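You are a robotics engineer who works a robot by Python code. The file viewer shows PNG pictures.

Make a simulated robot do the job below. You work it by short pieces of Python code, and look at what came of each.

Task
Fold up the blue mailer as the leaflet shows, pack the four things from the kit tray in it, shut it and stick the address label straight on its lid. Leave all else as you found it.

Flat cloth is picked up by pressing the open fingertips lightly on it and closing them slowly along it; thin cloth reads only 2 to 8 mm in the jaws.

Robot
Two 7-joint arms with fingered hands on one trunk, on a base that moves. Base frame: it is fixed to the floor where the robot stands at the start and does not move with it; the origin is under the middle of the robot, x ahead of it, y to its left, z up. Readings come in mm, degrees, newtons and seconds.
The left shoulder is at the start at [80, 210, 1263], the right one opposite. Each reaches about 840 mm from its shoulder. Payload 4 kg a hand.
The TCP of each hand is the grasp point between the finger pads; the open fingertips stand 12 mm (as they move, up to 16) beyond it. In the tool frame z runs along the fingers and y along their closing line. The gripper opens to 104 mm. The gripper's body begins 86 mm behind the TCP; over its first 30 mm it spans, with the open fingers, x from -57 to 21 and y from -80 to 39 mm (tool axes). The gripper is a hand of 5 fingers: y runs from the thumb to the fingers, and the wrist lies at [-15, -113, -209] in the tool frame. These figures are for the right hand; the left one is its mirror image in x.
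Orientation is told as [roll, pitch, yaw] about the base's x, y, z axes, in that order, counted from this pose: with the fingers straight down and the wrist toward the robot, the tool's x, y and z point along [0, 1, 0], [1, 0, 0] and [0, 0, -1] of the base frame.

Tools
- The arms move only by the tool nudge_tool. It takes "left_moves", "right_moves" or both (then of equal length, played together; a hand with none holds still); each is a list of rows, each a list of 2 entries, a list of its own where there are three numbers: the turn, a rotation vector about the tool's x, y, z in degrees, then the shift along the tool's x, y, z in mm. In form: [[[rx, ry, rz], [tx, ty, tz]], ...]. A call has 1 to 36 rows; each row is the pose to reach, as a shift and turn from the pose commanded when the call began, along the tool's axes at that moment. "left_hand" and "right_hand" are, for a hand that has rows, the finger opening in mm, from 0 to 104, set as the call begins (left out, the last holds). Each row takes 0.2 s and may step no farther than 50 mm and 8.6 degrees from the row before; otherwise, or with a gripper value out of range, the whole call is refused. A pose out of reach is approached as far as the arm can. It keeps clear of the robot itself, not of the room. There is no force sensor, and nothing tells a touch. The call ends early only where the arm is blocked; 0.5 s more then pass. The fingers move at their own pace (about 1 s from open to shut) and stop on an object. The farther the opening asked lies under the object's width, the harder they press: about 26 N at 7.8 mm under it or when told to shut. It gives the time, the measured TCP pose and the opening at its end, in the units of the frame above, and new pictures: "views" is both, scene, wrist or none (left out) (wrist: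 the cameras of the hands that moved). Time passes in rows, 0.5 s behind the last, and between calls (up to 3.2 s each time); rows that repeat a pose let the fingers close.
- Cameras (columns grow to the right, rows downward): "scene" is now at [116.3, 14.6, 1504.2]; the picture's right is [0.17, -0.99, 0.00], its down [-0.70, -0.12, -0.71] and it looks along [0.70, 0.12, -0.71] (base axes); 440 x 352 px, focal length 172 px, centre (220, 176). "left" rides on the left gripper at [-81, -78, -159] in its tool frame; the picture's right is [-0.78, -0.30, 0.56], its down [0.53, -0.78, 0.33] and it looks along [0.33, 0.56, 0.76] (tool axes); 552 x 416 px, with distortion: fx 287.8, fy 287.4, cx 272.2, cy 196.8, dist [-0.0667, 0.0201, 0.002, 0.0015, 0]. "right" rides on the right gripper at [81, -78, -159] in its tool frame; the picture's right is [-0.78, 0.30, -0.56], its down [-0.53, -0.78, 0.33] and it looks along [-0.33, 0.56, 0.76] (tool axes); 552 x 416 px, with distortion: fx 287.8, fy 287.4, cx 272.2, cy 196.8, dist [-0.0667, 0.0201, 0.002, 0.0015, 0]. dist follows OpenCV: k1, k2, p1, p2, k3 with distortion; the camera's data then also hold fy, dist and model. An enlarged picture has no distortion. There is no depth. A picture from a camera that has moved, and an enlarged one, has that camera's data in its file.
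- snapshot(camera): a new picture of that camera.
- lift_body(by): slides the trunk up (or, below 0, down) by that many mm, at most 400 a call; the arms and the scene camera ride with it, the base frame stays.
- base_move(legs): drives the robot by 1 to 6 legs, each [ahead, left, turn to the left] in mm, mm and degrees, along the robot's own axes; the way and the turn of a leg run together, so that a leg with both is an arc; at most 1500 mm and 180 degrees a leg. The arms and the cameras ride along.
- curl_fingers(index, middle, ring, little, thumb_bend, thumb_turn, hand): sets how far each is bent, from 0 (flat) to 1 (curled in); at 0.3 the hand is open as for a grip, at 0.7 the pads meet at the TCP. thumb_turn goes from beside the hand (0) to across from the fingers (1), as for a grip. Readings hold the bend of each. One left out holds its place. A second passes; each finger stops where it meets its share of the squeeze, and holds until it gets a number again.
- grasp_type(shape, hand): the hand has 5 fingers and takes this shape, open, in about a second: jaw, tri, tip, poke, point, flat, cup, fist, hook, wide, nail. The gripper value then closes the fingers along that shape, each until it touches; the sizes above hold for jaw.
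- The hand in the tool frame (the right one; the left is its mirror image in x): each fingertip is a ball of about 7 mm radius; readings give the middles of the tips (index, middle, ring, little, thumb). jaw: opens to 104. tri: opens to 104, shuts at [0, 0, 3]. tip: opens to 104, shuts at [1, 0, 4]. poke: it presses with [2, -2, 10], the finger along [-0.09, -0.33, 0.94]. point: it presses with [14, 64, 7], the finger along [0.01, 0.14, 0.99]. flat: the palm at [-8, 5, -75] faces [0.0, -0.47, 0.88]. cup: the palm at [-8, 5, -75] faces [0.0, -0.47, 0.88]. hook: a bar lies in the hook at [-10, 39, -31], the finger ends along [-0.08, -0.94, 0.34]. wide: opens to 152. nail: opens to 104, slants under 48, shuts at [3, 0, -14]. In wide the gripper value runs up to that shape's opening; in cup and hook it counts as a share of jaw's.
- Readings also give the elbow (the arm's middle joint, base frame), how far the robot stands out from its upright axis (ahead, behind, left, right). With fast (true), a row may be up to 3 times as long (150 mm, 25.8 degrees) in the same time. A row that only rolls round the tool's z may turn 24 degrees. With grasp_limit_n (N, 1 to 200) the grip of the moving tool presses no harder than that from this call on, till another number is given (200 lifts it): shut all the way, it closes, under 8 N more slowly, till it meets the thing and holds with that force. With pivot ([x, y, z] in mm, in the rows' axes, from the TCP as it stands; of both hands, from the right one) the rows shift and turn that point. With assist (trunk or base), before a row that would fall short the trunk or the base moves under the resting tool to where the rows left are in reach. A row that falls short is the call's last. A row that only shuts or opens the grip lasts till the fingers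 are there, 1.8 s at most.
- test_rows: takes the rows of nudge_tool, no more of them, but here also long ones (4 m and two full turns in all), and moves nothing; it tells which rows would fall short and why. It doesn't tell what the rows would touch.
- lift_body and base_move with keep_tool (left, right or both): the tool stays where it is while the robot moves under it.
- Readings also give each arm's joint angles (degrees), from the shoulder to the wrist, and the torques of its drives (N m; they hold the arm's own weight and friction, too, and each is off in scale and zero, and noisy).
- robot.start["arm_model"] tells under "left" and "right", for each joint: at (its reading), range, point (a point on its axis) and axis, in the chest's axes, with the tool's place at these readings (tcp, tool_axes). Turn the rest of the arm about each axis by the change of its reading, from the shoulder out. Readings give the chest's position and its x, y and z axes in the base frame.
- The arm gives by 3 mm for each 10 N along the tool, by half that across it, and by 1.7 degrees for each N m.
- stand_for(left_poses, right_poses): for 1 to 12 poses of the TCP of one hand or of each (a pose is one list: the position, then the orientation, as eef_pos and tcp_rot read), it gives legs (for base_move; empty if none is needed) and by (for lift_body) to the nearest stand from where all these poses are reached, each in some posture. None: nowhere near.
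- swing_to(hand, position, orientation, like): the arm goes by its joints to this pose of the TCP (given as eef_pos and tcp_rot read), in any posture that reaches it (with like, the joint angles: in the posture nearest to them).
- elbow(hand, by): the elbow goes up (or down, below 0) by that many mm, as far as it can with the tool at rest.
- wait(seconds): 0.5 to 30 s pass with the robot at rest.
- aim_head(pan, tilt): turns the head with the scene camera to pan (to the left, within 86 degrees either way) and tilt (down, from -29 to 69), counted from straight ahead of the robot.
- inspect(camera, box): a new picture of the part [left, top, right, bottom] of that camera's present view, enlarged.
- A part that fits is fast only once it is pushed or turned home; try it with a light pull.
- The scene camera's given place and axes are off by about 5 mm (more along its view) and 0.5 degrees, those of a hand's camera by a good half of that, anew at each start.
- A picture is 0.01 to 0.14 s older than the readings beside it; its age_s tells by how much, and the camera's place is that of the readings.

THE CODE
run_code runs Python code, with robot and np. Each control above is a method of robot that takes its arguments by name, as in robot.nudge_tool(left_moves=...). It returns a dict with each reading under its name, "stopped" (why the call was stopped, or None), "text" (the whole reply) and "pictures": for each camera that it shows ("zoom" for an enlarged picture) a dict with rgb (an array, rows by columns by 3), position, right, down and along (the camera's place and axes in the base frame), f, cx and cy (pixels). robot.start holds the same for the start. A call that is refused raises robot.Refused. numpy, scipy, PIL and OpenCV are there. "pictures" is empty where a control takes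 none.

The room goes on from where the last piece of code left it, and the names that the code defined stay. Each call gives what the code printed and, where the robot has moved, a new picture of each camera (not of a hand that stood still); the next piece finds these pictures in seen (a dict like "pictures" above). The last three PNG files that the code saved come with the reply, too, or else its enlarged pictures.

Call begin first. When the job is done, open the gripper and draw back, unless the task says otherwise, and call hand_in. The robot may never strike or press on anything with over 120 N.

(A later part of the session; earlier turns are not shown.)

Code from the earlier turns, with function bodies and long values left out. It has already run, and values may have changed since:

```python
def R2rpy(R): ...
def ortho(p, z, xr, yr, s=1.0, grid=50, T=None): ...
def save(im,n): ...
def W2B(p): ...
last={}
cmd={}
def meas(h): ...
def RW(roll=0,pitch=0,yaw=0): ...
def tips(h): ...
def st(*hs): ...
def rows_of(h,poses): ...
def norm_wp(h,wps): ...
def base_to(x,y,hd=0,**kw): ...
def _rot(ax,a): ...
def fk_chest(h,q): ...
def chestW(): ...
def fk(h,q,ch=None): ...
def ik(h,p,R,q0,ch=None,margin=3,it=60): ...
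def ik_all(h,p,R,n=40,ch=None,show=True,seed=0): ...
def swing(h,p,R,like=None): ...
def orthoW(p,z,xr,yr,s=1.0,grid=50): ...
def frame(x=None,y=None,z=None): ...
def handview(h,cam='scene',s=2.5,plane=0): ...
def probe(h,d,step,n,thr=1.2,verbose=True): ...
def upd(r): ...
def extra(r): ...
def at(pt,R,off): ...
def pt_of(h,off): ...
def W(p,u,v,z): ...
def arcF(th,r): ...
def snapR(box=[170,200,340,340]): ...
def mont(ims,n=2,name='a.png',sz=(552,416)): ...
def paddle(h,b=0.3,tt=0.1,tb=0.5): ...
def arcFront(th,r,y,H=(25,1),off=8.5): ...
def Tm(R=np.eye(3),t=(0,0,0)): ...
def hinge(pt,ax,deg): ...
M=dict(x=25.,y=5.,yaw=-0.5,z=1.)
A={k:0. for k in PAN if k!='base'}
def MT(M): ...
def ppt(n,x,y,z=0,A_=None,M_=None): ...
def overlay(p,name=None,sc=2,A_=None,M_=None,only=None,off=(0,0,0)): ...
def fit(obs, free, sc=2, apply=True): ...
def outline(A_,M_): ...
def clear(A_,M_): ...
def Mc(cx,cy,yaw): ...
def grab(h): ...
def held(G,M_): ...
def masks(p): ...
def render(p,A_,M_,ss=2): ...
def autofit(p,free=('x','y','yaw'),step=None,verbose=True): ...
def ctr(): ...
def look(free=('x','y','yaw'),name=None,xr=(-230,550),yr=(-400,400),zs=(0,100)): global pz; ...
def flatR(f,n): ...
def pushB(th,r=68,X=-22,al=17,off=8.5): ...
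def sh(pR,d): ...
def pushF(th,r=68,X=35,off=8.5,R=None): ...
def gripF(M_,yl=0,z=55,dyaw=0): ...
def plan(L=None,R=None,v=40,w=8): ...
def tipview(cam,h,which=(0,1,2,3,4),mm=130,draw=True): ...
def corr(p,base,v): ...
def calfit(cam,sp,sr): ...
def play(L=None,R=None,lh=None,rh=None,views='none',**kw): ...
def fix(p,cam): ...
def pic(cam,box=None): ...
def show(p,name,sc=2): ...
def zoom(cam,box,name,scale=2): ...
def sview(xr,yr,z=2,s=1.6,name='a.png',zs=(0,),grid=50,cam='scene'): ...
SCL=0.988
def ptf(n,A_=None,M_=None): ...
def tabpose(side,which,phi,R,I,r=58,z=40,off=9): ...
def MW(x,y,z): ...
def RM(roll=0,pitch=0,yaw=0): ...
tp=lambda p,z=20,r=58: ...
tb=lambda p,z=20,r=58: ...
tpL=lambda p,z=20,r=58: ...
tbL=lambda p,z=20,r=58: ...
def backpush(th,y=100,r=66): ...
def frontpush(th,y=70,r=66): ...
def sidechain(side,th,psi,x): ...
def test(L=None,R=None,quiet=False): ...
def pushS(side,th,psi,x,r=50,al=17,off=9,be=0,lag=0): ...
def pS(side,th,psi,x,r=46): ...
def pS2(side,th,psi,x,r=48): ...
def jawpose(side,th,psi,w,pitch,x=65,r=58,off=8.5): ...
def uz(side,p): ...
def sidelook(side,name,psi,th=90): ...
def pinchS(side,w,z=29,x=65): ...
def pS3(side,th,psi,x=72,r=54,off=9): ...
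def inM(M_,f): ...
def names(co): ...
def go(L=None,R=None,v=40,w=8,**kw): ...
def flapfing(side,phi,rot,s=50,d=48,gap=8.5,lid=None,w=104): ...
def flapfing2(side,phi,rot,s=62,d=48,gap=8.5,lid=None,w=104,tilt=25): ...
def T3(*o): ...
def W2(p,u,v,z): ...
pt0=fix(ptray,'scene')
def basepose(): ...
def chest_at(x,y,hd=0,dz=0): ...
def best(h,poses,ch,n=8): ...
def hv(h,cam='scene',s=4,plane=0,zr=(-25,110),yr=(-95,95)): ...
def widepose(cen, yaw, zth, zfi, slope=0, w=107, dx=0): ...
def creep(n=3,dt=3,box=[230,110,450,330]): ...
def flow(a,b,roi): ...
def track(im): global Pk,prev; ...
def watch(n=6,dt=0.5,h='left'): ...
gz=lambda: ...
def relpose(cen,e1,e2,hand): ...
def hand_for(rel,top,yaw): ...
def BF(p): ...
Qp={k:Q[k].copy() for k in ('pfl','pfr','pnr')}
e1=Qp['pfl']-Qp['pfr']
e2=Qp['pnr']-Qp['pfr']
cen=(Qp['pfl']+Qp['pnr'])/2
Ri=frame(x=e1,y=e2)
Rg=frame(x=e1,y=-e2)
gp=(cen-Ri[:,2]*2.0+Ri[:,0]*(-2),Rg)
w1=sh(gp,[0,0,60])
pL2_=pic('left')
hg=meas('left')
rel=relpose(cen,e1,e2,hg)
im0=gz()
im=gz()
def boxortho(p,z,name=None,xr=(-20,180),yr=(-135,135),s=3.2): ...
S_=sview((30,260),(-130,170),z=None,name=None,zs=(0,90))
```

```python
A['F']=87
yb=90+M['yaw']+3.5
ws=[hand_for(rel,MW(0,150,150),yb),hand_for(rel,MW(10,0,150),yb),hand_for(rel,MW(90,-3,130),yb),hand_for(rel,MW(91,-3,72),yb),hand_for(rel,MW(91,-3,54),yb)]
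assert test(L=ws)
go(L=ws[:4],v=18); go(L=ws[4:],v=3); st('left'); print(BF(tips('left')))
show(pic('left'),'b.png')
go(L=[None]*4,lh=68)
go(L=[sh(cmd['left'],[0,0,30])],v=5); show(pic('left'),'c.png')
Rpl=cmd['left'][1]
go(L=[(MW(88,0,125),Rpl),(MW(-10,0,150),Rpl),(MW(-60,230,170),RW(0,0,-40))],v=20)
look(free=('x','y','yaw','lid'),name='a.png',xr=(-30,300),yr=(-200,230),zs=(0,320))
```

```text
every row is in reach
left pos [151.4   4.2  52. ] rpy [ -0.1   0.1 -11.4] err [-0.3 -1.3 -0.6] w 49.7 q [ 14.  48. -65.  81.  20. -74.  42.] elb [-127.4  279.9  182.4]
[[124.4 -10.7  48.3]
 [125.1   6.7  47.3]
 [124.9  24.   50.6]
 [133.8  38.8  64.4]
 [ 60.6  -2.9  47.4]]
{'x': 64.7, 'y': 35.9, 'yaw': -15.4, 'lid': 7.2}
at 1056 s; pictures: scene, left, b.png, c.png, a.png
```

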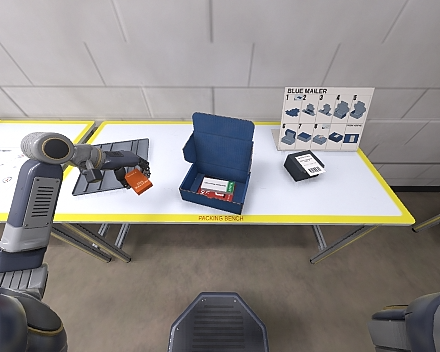

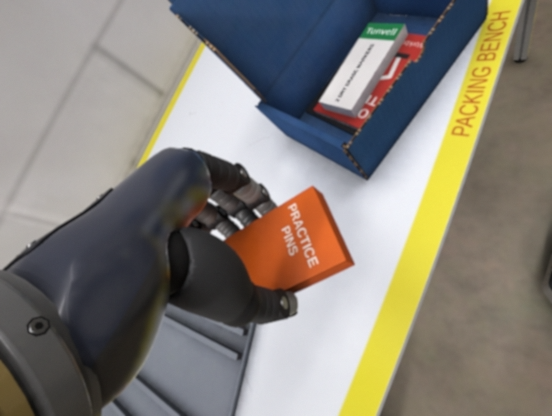

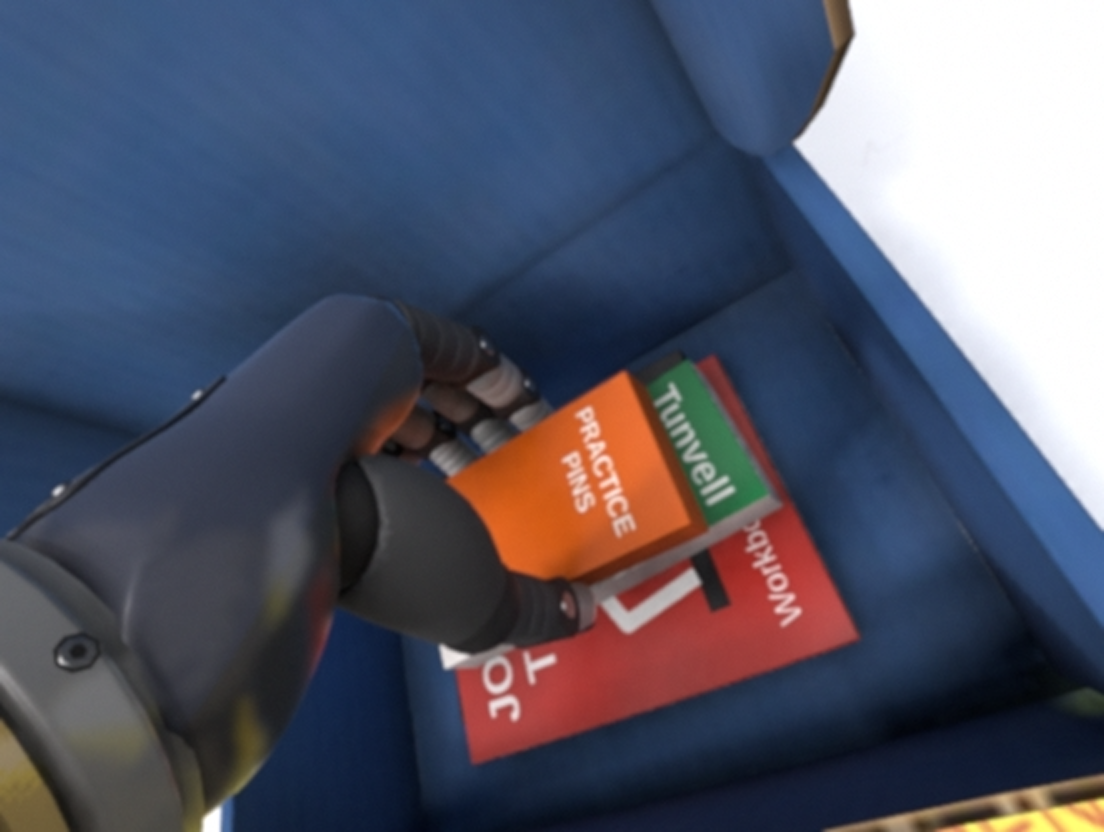

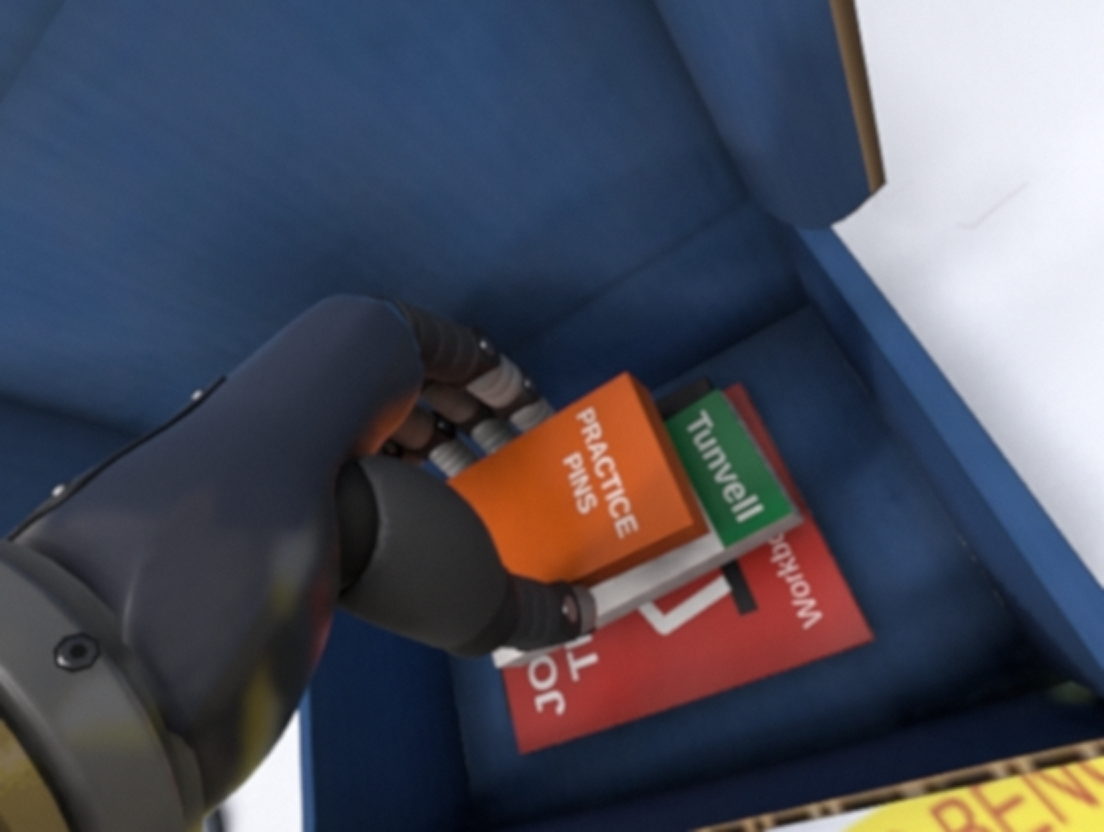

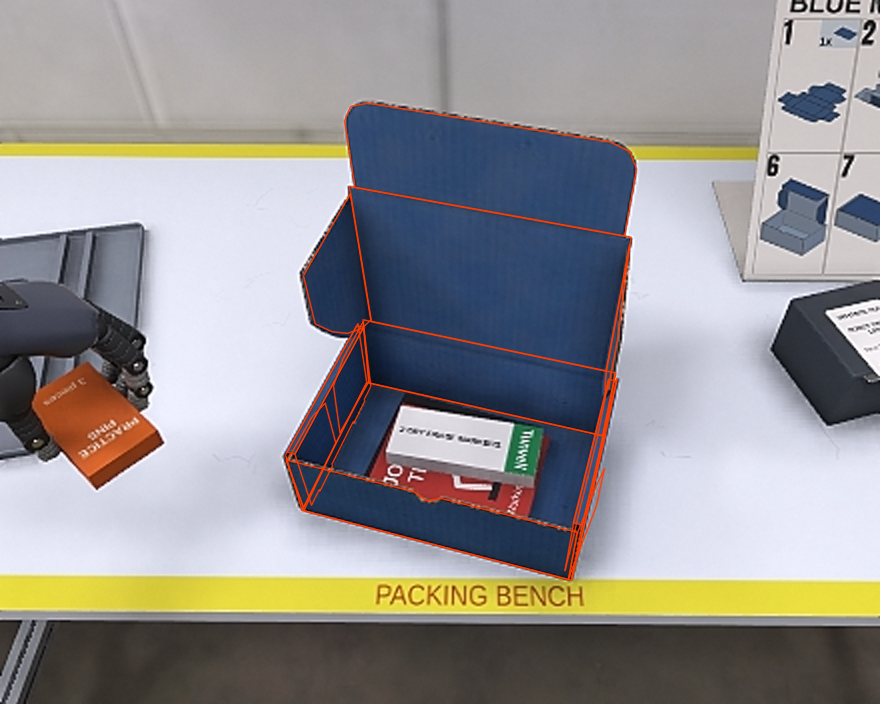

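```python
st('left')
go(L=ws[:4],v=18); go(L=ws[4:],v=3)
go(L=[None]*4,lh=82); st('left'); print(BF(tips('left')))
assert last['left_grip_width']>62
go(L=[sh(cmd['left'],[0,0,30])],v=5); show(pic('left'),'c.png')
Rpl=cmd['left'][1]
go(L=[(MW(86,0,125),Rpl),(MW(-10,0,150),Rpl),(MW(-60,230,170),RW(0,0,-40))],v=20)
look(free=('x','y','yaw','lid'),name='a.png',xr=(-30,300),yr=(-200,230),zs=(0,320))
```

```text
left pos [ 64.6 273.3 169.4] rpy [  0.   -0.4 -40.2] err [-0.5  1.  -0.6] w 69.1 q [ 63.  51. -53. 101.  67. -92. -24.] elb [-247.6  418.1  195. ]
left pos [153.1   5.9  51.9] rpy [ -0.1   0.1 -11.5] err [ 1.4  0.4 -0.7] w 84.6 q [ 14.  48. -66.  81.  20. -74.  42.] elb [-125.2  282.9  185.5]
[[140.4  -8.6  47.3]
 [141.2   8.3  47.4]
 [139.5  24.2  50.9]
 [137.6  39.9  65.5]
 [ 44.4  -8.4  49.6]]
{'x': 71.1, 'y': 35.0, 'yaw': -15.7, 'lid': 7.4}
at 1071 s; pictures: scene, left, c.png, a.png
```

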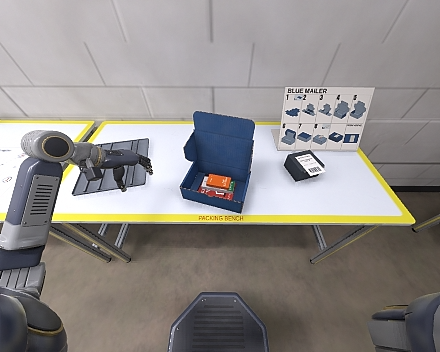

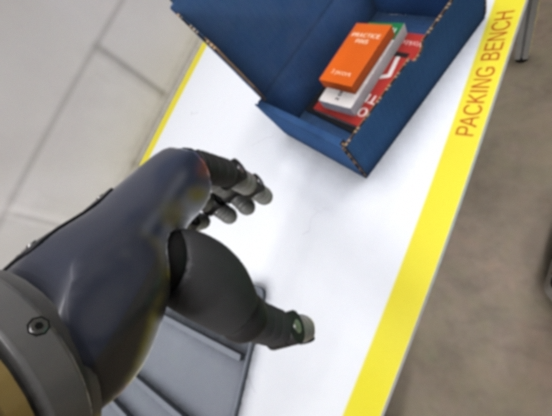

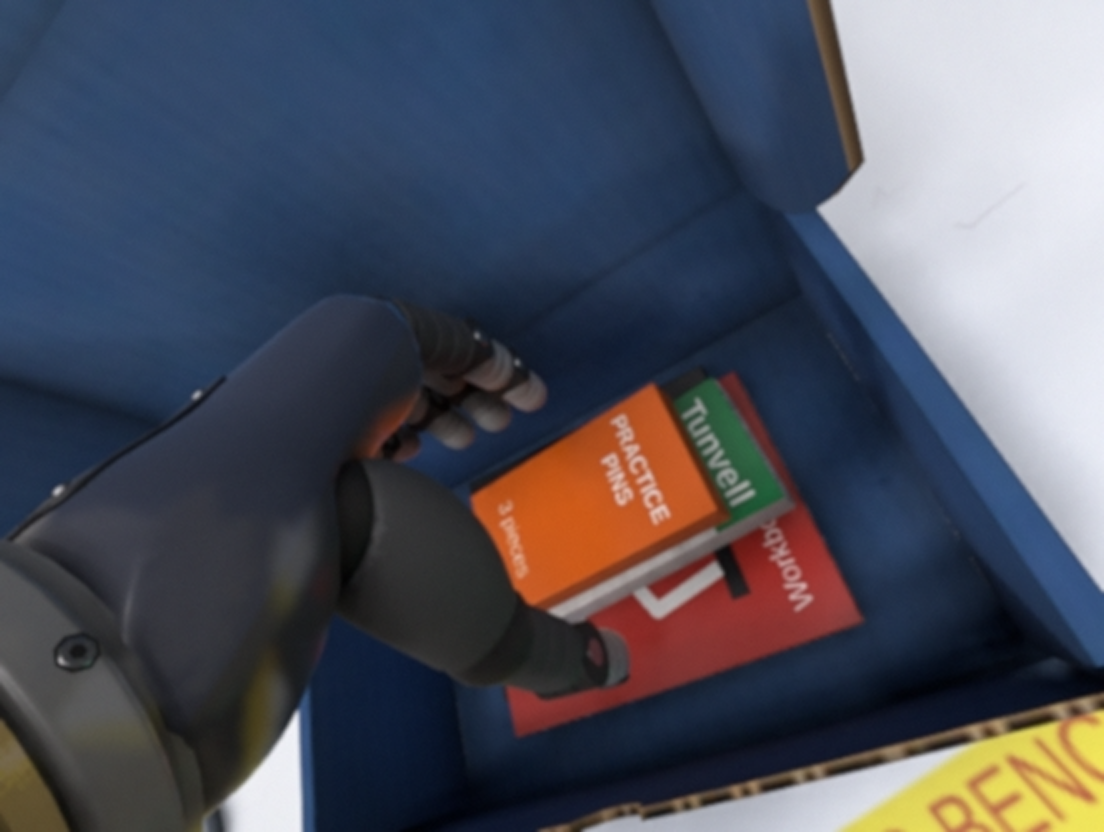

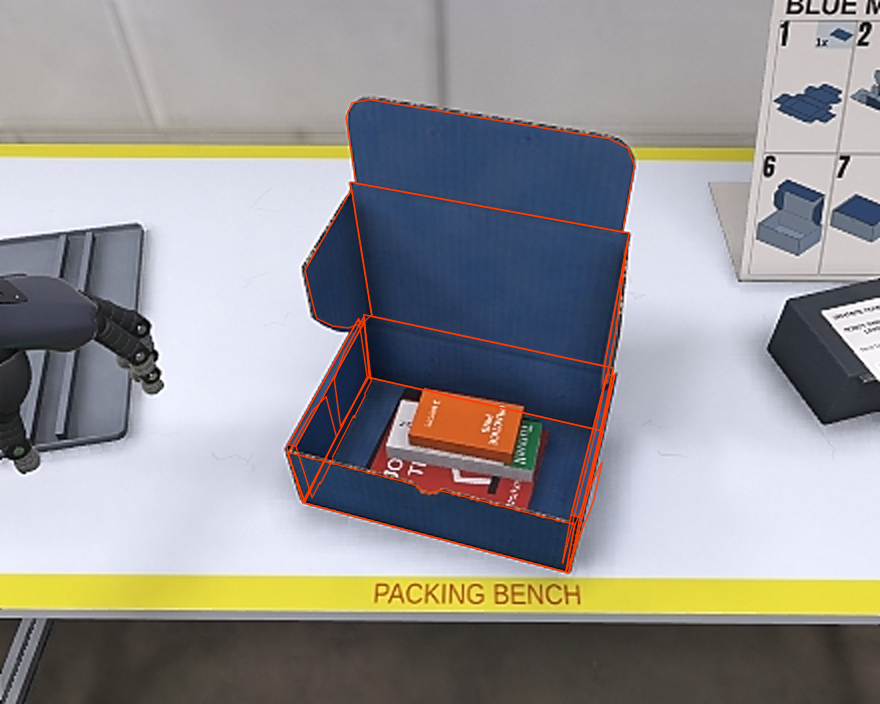

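```python
base_to(-350,260)
pt3=sview((60,540),(280,740),z=None,name=None,zs=(0,30))
i0=orthoW(pt0,10,(60,540),(280,740),2,50); i1=orthoW(pt3,10,(60,540),(280,740),2,50)
save(np.hstack([i0,i1]),'a.png')
```

```text
base [-353.9  261.2] 0.3999999999999986 None
at 1073 s; pictures: scene, right, left, a.png
```

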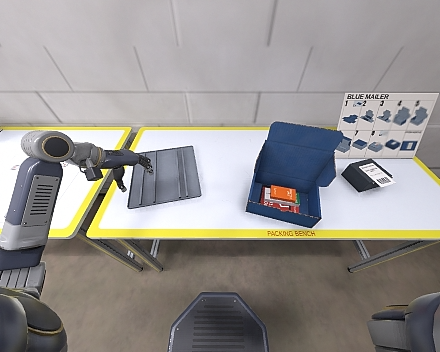

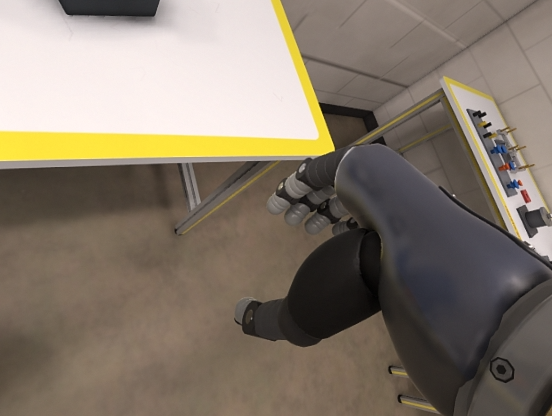

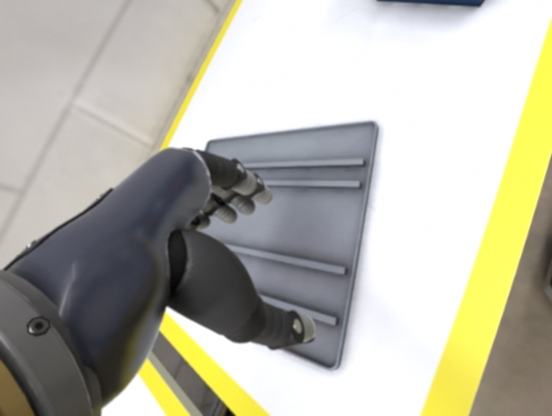

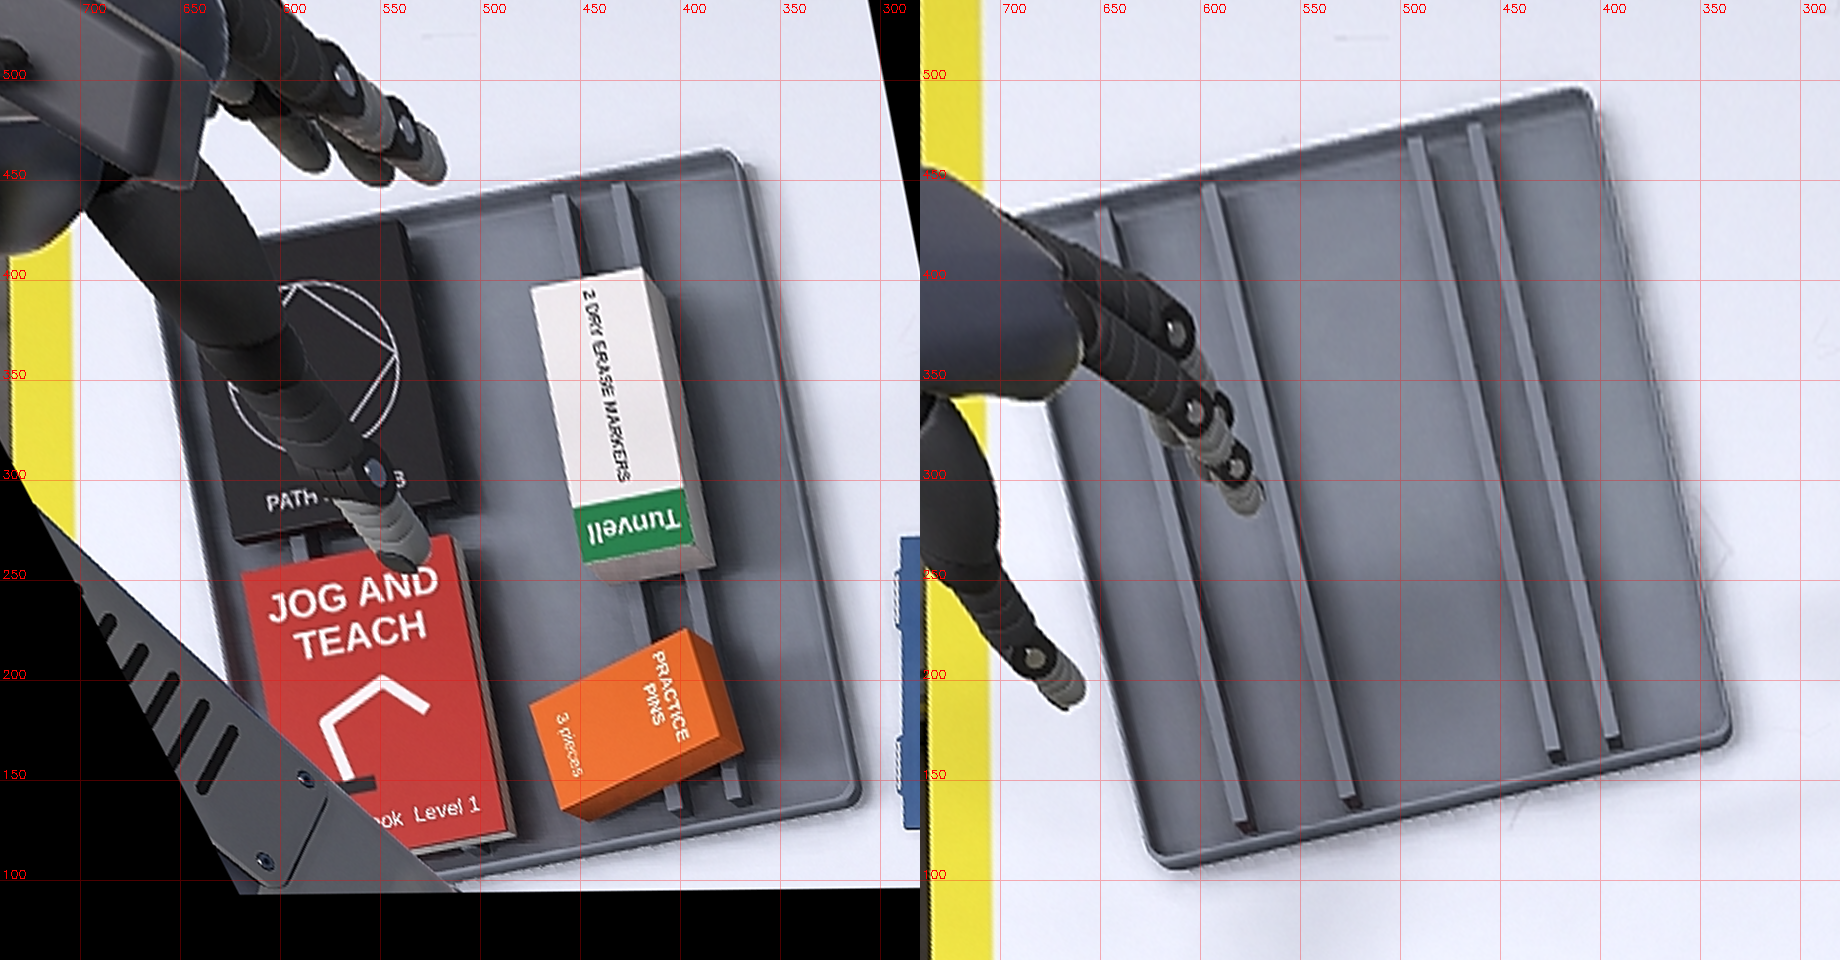

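```python
gp=(np.array([215,416.5,15.5]),RW(0,0,-77.5))
tg=(gp[0]+[-28.5,-26,0],RW(0,0,-79))
assert test(L=[sh(gp,[0,0,50]),gp,tg])
go(L=[sh(gp,[0,0,50])],v=25,lh=55); go(L=[gp],v=5)
upd(robot.curl_fingers(hand='left',index=0.63,middle=0.63,ring=0.63,little=0.45,thumb_bend=0.65,thumb_turn=1.0)); upd(robot.wait(seconds=0.5)); st('left')
go(L=[tg],v=4); st('left')
go(L=[None]*4,lh=75); st('left'); assert last['left_grip_width']>55
go(L=[sh(tg,[0,0,60]),(np.array([20,520,170.]),RW(0,0,-40))],v=20)
pt3=sview((60,540),(280,740),z=None,name=None,zs=(0,30))
i1=orthoW(pt3,10,(60,540),(280,740),2,50)
save(np.hstack([i0,i1]),'a.png')
```

```text
every row is in reach
left pos [214.6 419.2  19.1] rpy [ -0.1   0.  -77.7] err [-0.4  2.7  3.6] w 33.2 q [ 32.  54. -58.  57.  77. -77. -69.] elb [-82.2 611.7 203.3]
left pos [190.5 394.4  18.2] rpy [  0.1   0.2 -78.6] err [4.  3.9 2.7] w 33.2 q [ 34.  50. -60.  66.  74. -77. -64.] elb [-96.7 610.1 188.4]
left pos [188.3 393.7  15.9] rpy [ -0.3   0.1 -78.7] err [1.8 3.2 0.4] w 77.0 q [ 34.  50. -60.  65.  74. -77. -64.] elb [-102.7  609.5  187.1]
at 1087 s; pictures: scene, left, a.png
```

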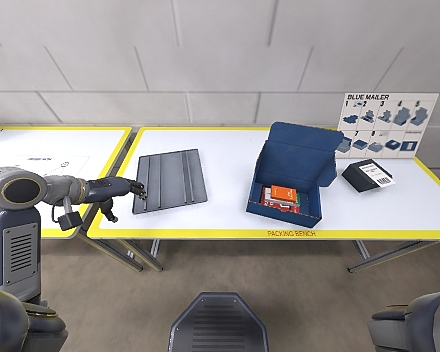

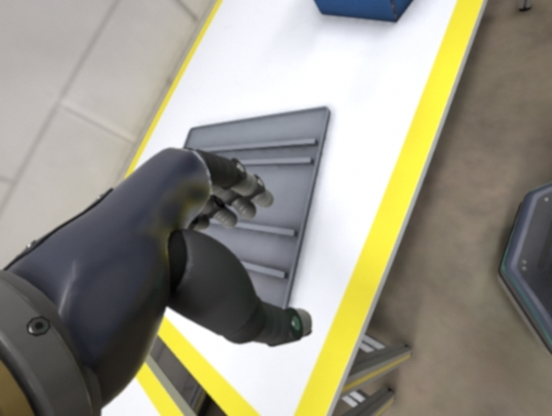

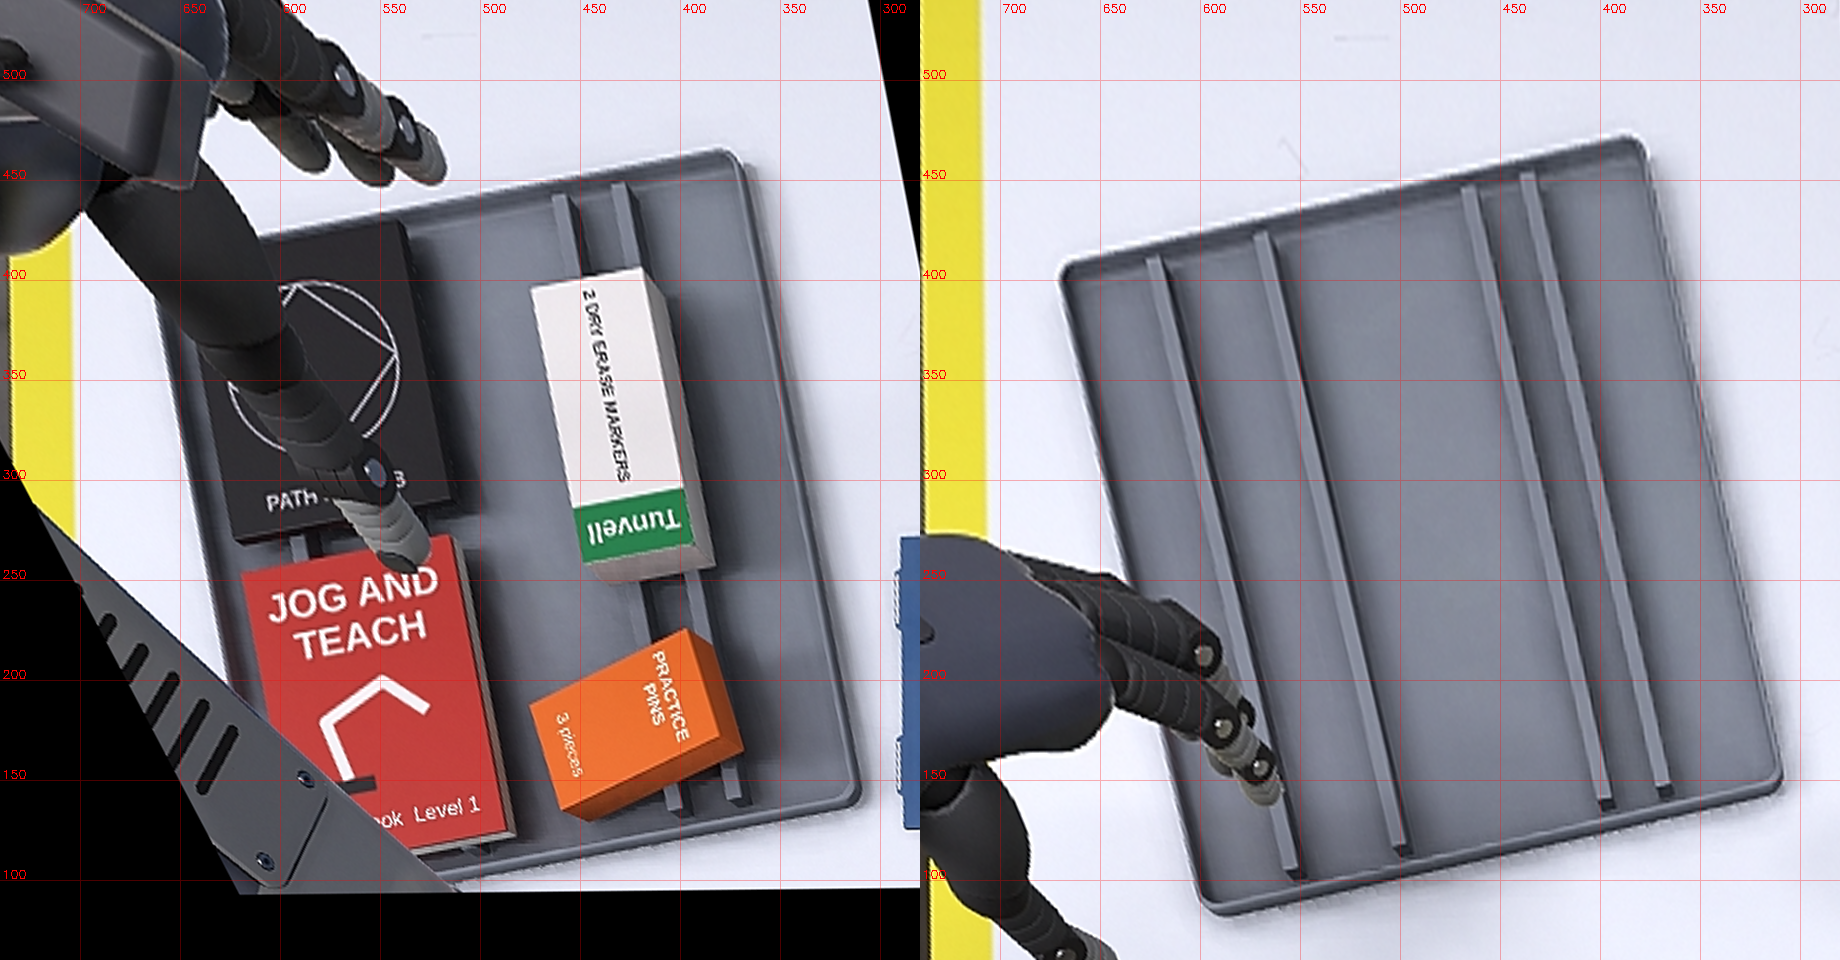

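```python
bp=MW(-430,0,0); base_to(bp[0],bp[1],hd=M['yaw']-8)
def BR(x,y,z):
    b,h=basepose(); c,s=np.cos(np.radians(h)),np.sin(np.radians(h)); return np.array([b[0]+c*x-s*y,b[1]+s*x+c*y,z])
hd_=basepose()[1]
w1=(BR(320,-480,220),RW(0,0,10+hd_)); w2=(MW(20,-260,200),RM(0,0,50))
assert test(R=[w1,w2])
go(R=[w1,w2],v=35,rh=50); st()
look(free=('x','y','yaw','lid','dL','dR'),name='a.png',xr=(-30,300),yr=(-200,230),zs=(0,320))
pRs=pic('right'); overlay(pRs,'b.png'); pLs=pic('left'); overlay(pLs,'c.png')
```

```text
base [-341.7  148.1] -23.500000000000004 None
every row is in reach
left pos [105.7 241.8 169.1] rpy [ -0.1  -0.1 -63.5] err [-0.   0.4  0. ] w 77.0 q [  79.   40.  -56.  122.   68. -102.  -21.] elb [-92.7 472.9 157.4]
right pos [  20.7 -217.4  199.7] rpy [-0.2 -0.2 34.4] err [ 0.7  3.3 -0.3] w 49.0 q [ 52.  59. -54.  99.  77. -92. -26.] elb [-306.3 -323.3  228.5]
{'x': 71.0, 'y': 35.0, 'yaw': -15.7, 'lid': 7.5, 'dL': 79.8, 'dR': 83.7}
at 1094 s; pictures: scene, right, left, a.png, b.png, c.png
```

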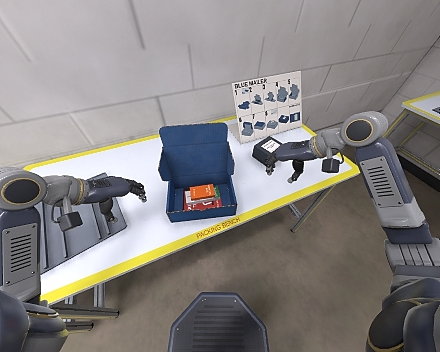

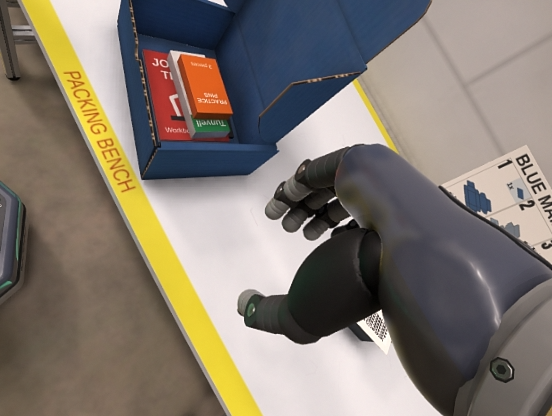

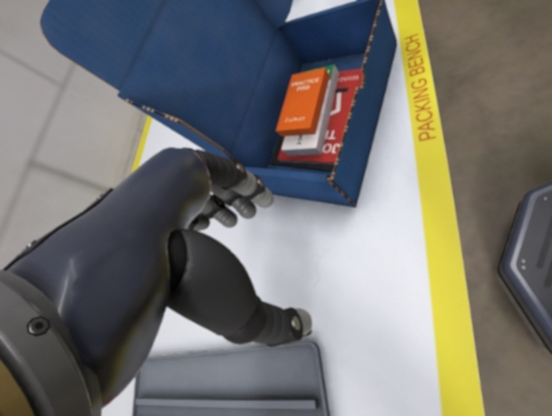

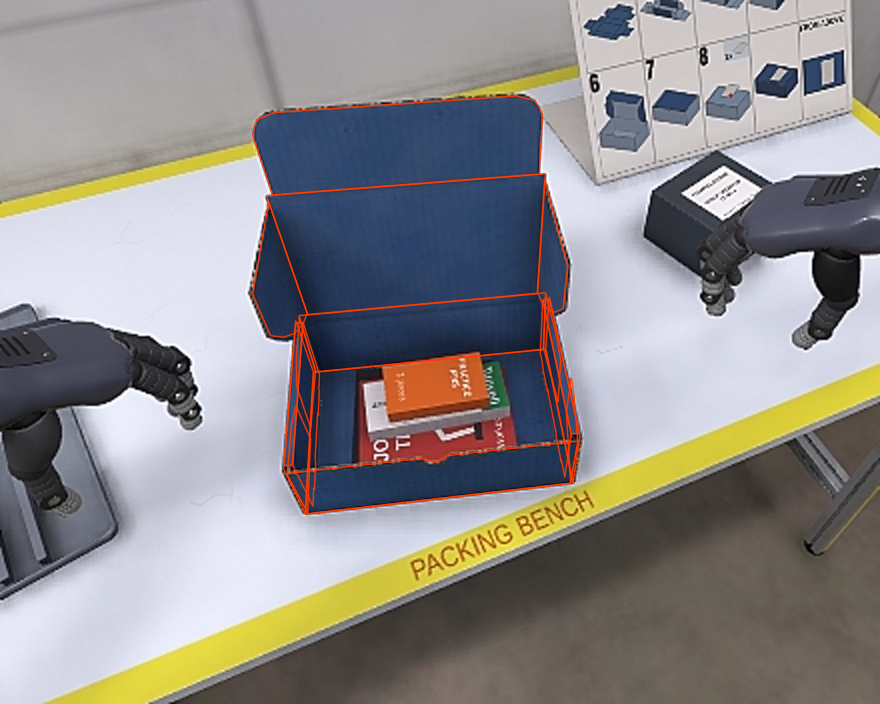

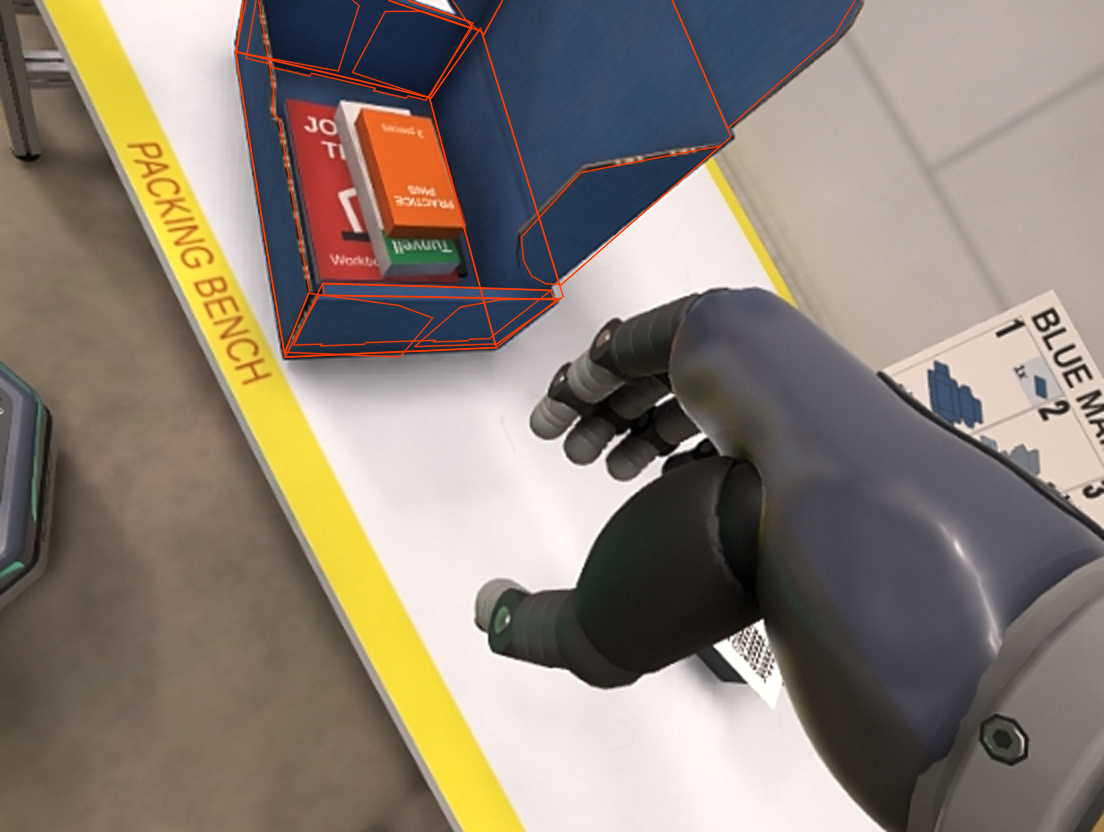

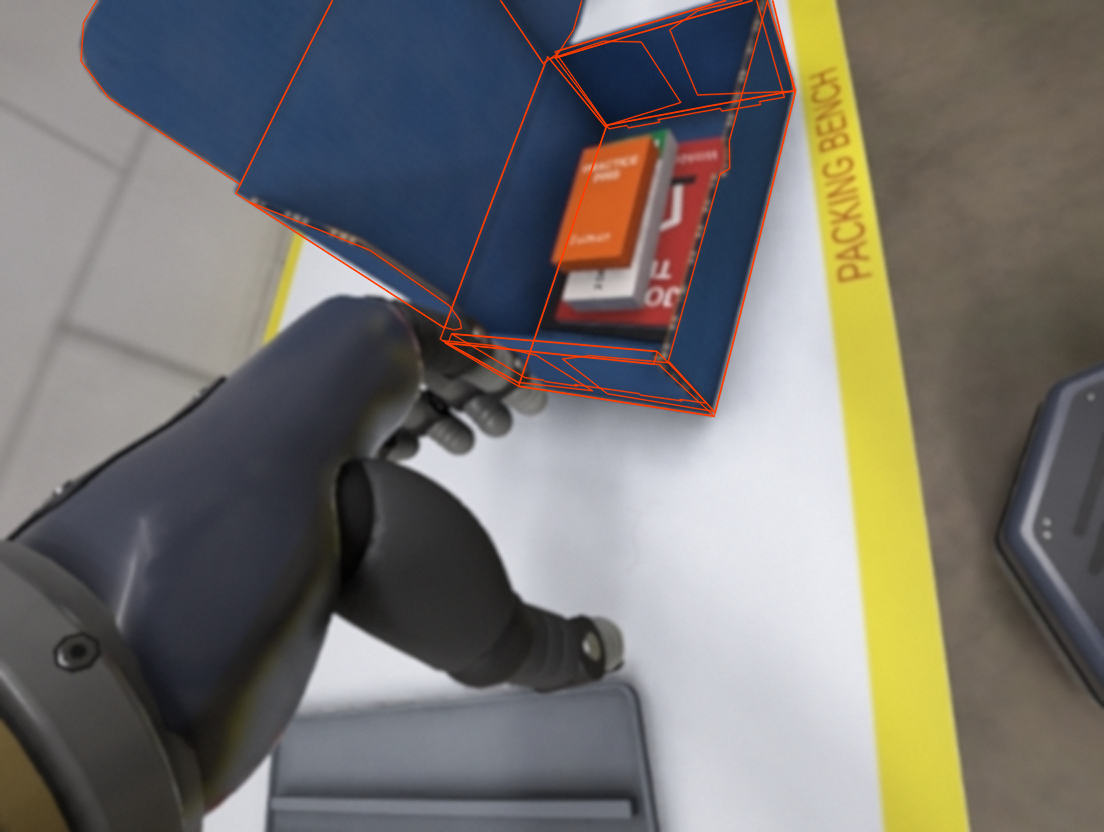

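```python
def tuckpinch(phi,lam,pitch,r=52,dz=0):
    A_=dict(A,tuck=phi,lid=lam); pt=ppt('tuck',403+r/SCL,0,0,A_)+[0,0,dz]
    return at(pt,RM(0,pitch,0),[0,0,3.5])
lam0=A['lid']
TP=[tuckpinch(0,lam0,-18)]+[tuckpinch(ph,lam0-13*min(1,ph/50),-18-54*ph/95,dz=-3*min(1,ph/20)) for ph in (10,20,30,40,50,60,70,80,88,95)]
for w_ in TP: print(BF(w_[0]),R2rpy(w_[1]))
preT=sh(TP[0],[0,0,55]); viaT=(MW(30,-120,360),RM(0,-25,20))
ok=test(R=[viaT,preT]+TP)
if ok:
    go(R=[viaT,preT],v=25,rh=45,grasp_limit_n=26); go(R=[TP[0]],v=8); st('right')
    look(free=('x','y','yaw','lid'),name='a.png',xr=(-30,300),yr=(-200,230),zs=(0,320))
```

```text
[154.1   0.  295.4] [  0.  -18.  -15.7]
[154.2   0.  293.2] [  0.  -23.7 -15.7]
[154.4   0.  289.8] [  0.  -29.4 -15.7]
[154.9   0.  286.7] [  0.  -35.1 -15.7]
[155.7  -0.  282.5] [  0.  -40.7 -15.7]
[157.    0.  277.2] [  0.  -46.4 -15.7]
[150.4   0.  270.6] [  0.  -52.1 -15.7]
[145.    0.  262.8] [  0.  -57.8 -15.7]
[141.    0.  254.3] [  0.  -63.5 -15.7]
[138.9   0.  247.1] [  0.  -68.  -15.7]
[137.9   0.  240.6] [  0.  -72.  -15.7]
every row is in reach
right pos [221.   -5.8 296.3] rpy [ -0.2 -18.2 -15.7] err [1.5 0.8 0.9] w 45.6 q [  0.  81. -64.  84.  26. -90.  60.] elb [ -90.2 -206.7  333.7]
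{'x': 70.7, 'y': 35.1, 'yaw': -15.7, 'lid': 7.6}
at 1101 s; pictures: scene, right, a.png
```

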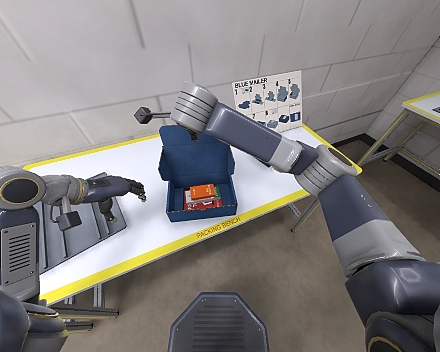

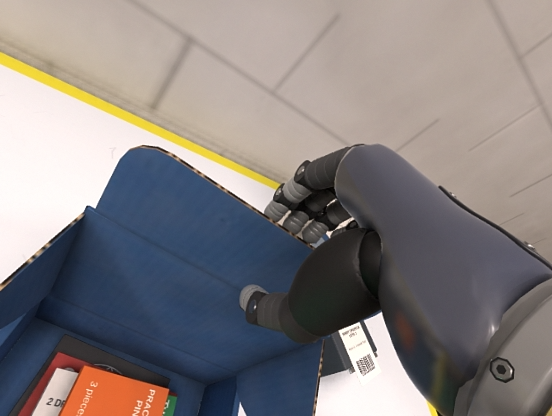

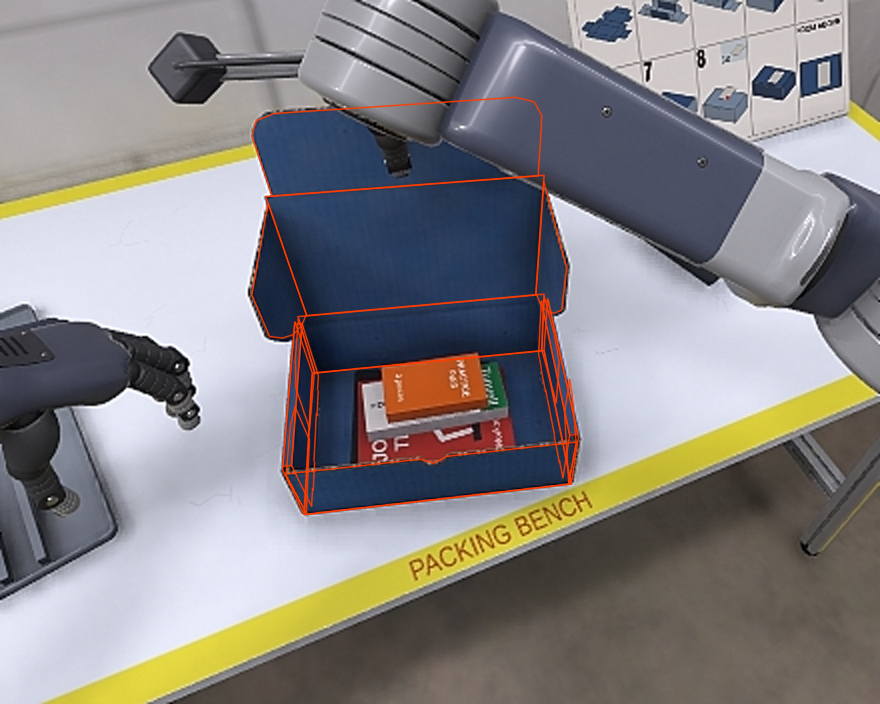

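```python
go(L=[(MW(30,260,250),RM(0,-10,-55))],v=25)
go(R=[None]*6,rh=0); st('right')
go(R=TP[1:6],v=3,w=2); st('right')
A.update(tuck=45,lid=-3)
pLs=pic('left'); pSs=sview((-30,300),(-200,230),z=None,zs=(0,320),name=None)
autofit([pLs,pSs],('x','y','yaw','lid','tuck')); overlay(pLs,'b.png'); overlay(pSs,'a.png')
```

```text
right pos [221.   -5.8 295.8] rpy [ -0.2 -18.  -15.4] err [1.5 0.8 0.4] w 0.2 q [  0.  80. -64.  85.  26. -90.  60.] elb [ -86.9 -210.   334.3]
right pos [221.2  -5.1 283.1] rpy [ -0.5 -46.8 -15. ] err [-1.   2.3  5.9] w 1.0 q [  7.  71. -83.  97. -11. -81.  80.] elb [-117.7 -233.4  291.5]
{'x': 77.7, 'y': 45.5, 'yaw': -20.9, 'lid': -1.2, 'tuck': 44.3}
at 1109 s; pictures: scene, right, left, b.png, a.png
```

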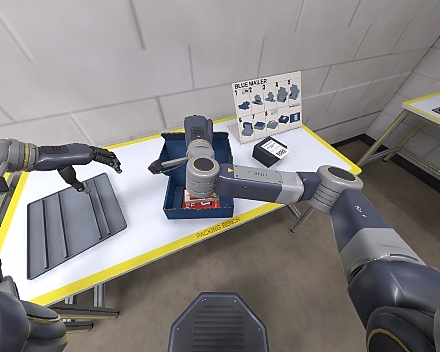

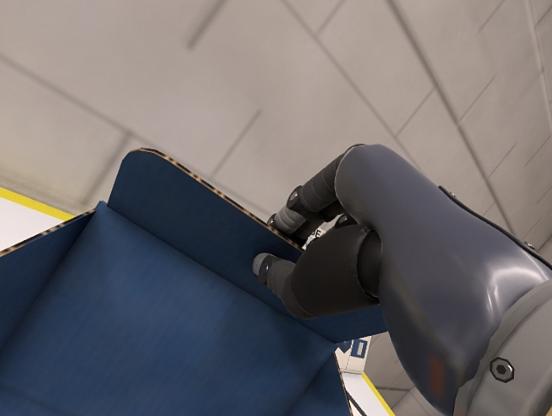

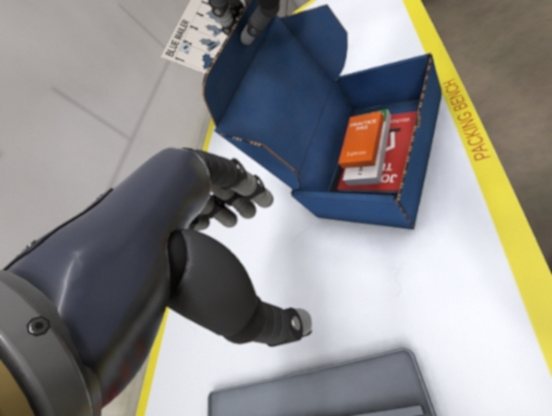

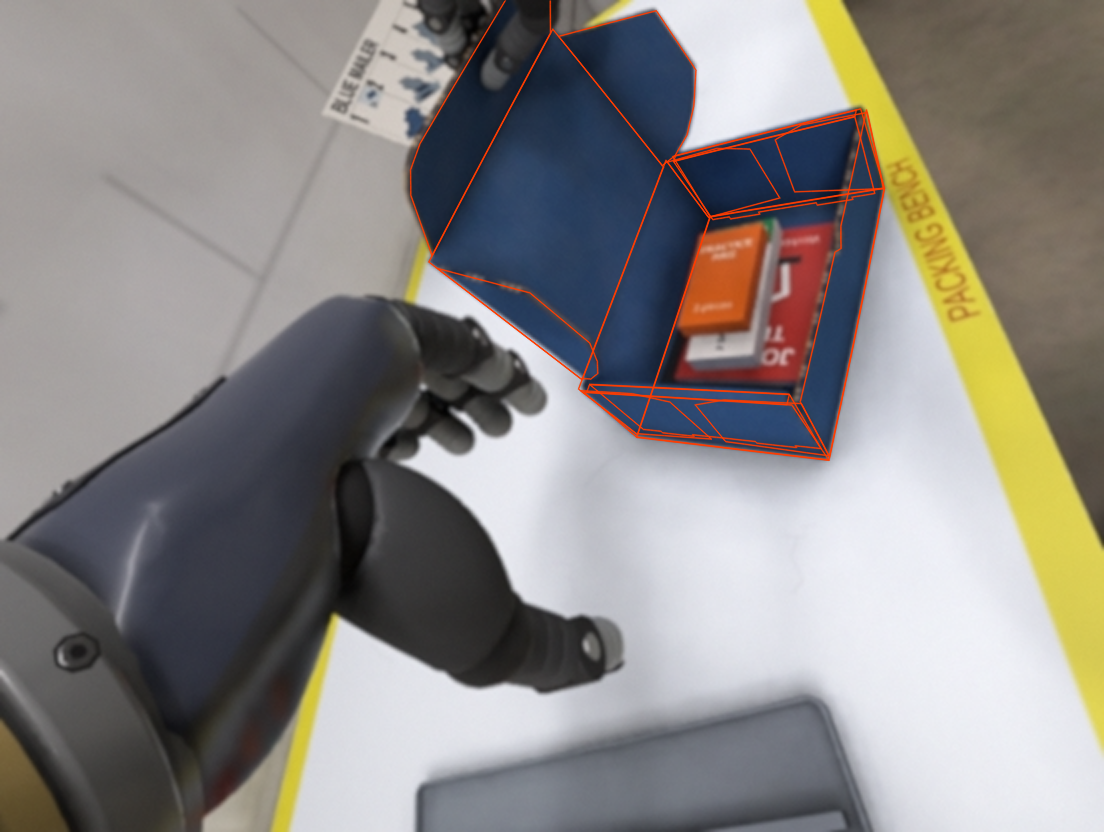

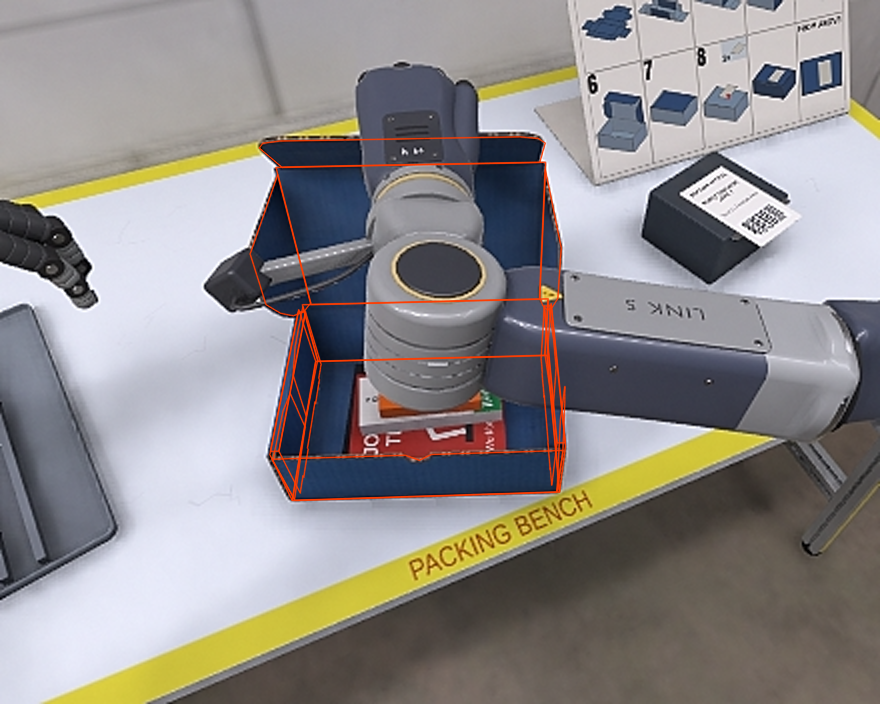

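```python
go(R=TP[6:],v=3,w=2); st('right')
A.update(tuck=90,lid=-3)
pLs=pic('left'); pSs=sview((-30,300),(-200,230),z=None,zs=(0,320),name=None)
autofit([pLs,pSs],('x','y','yaw','lid','tuck')); overlay(pLs,'b.png'); overlay(pSs,'a.png')
```

```text
right pos [203.8   2.  244.3] rpy [ -2.1 -72.6 -13.6] err [0.1 4.3 3.7] w 0.0 q [   8.   61. -103.   90.  -51.  -85.  103.] elb [-137.2 -229.3  247.5]
{'x': 78.7, 'y': 44.3, 'yaw': -20.6, 'lid': -1.9, 'tuck': 96.8}
at 1113 s; pictures: scene, right, b.png, a.png
```

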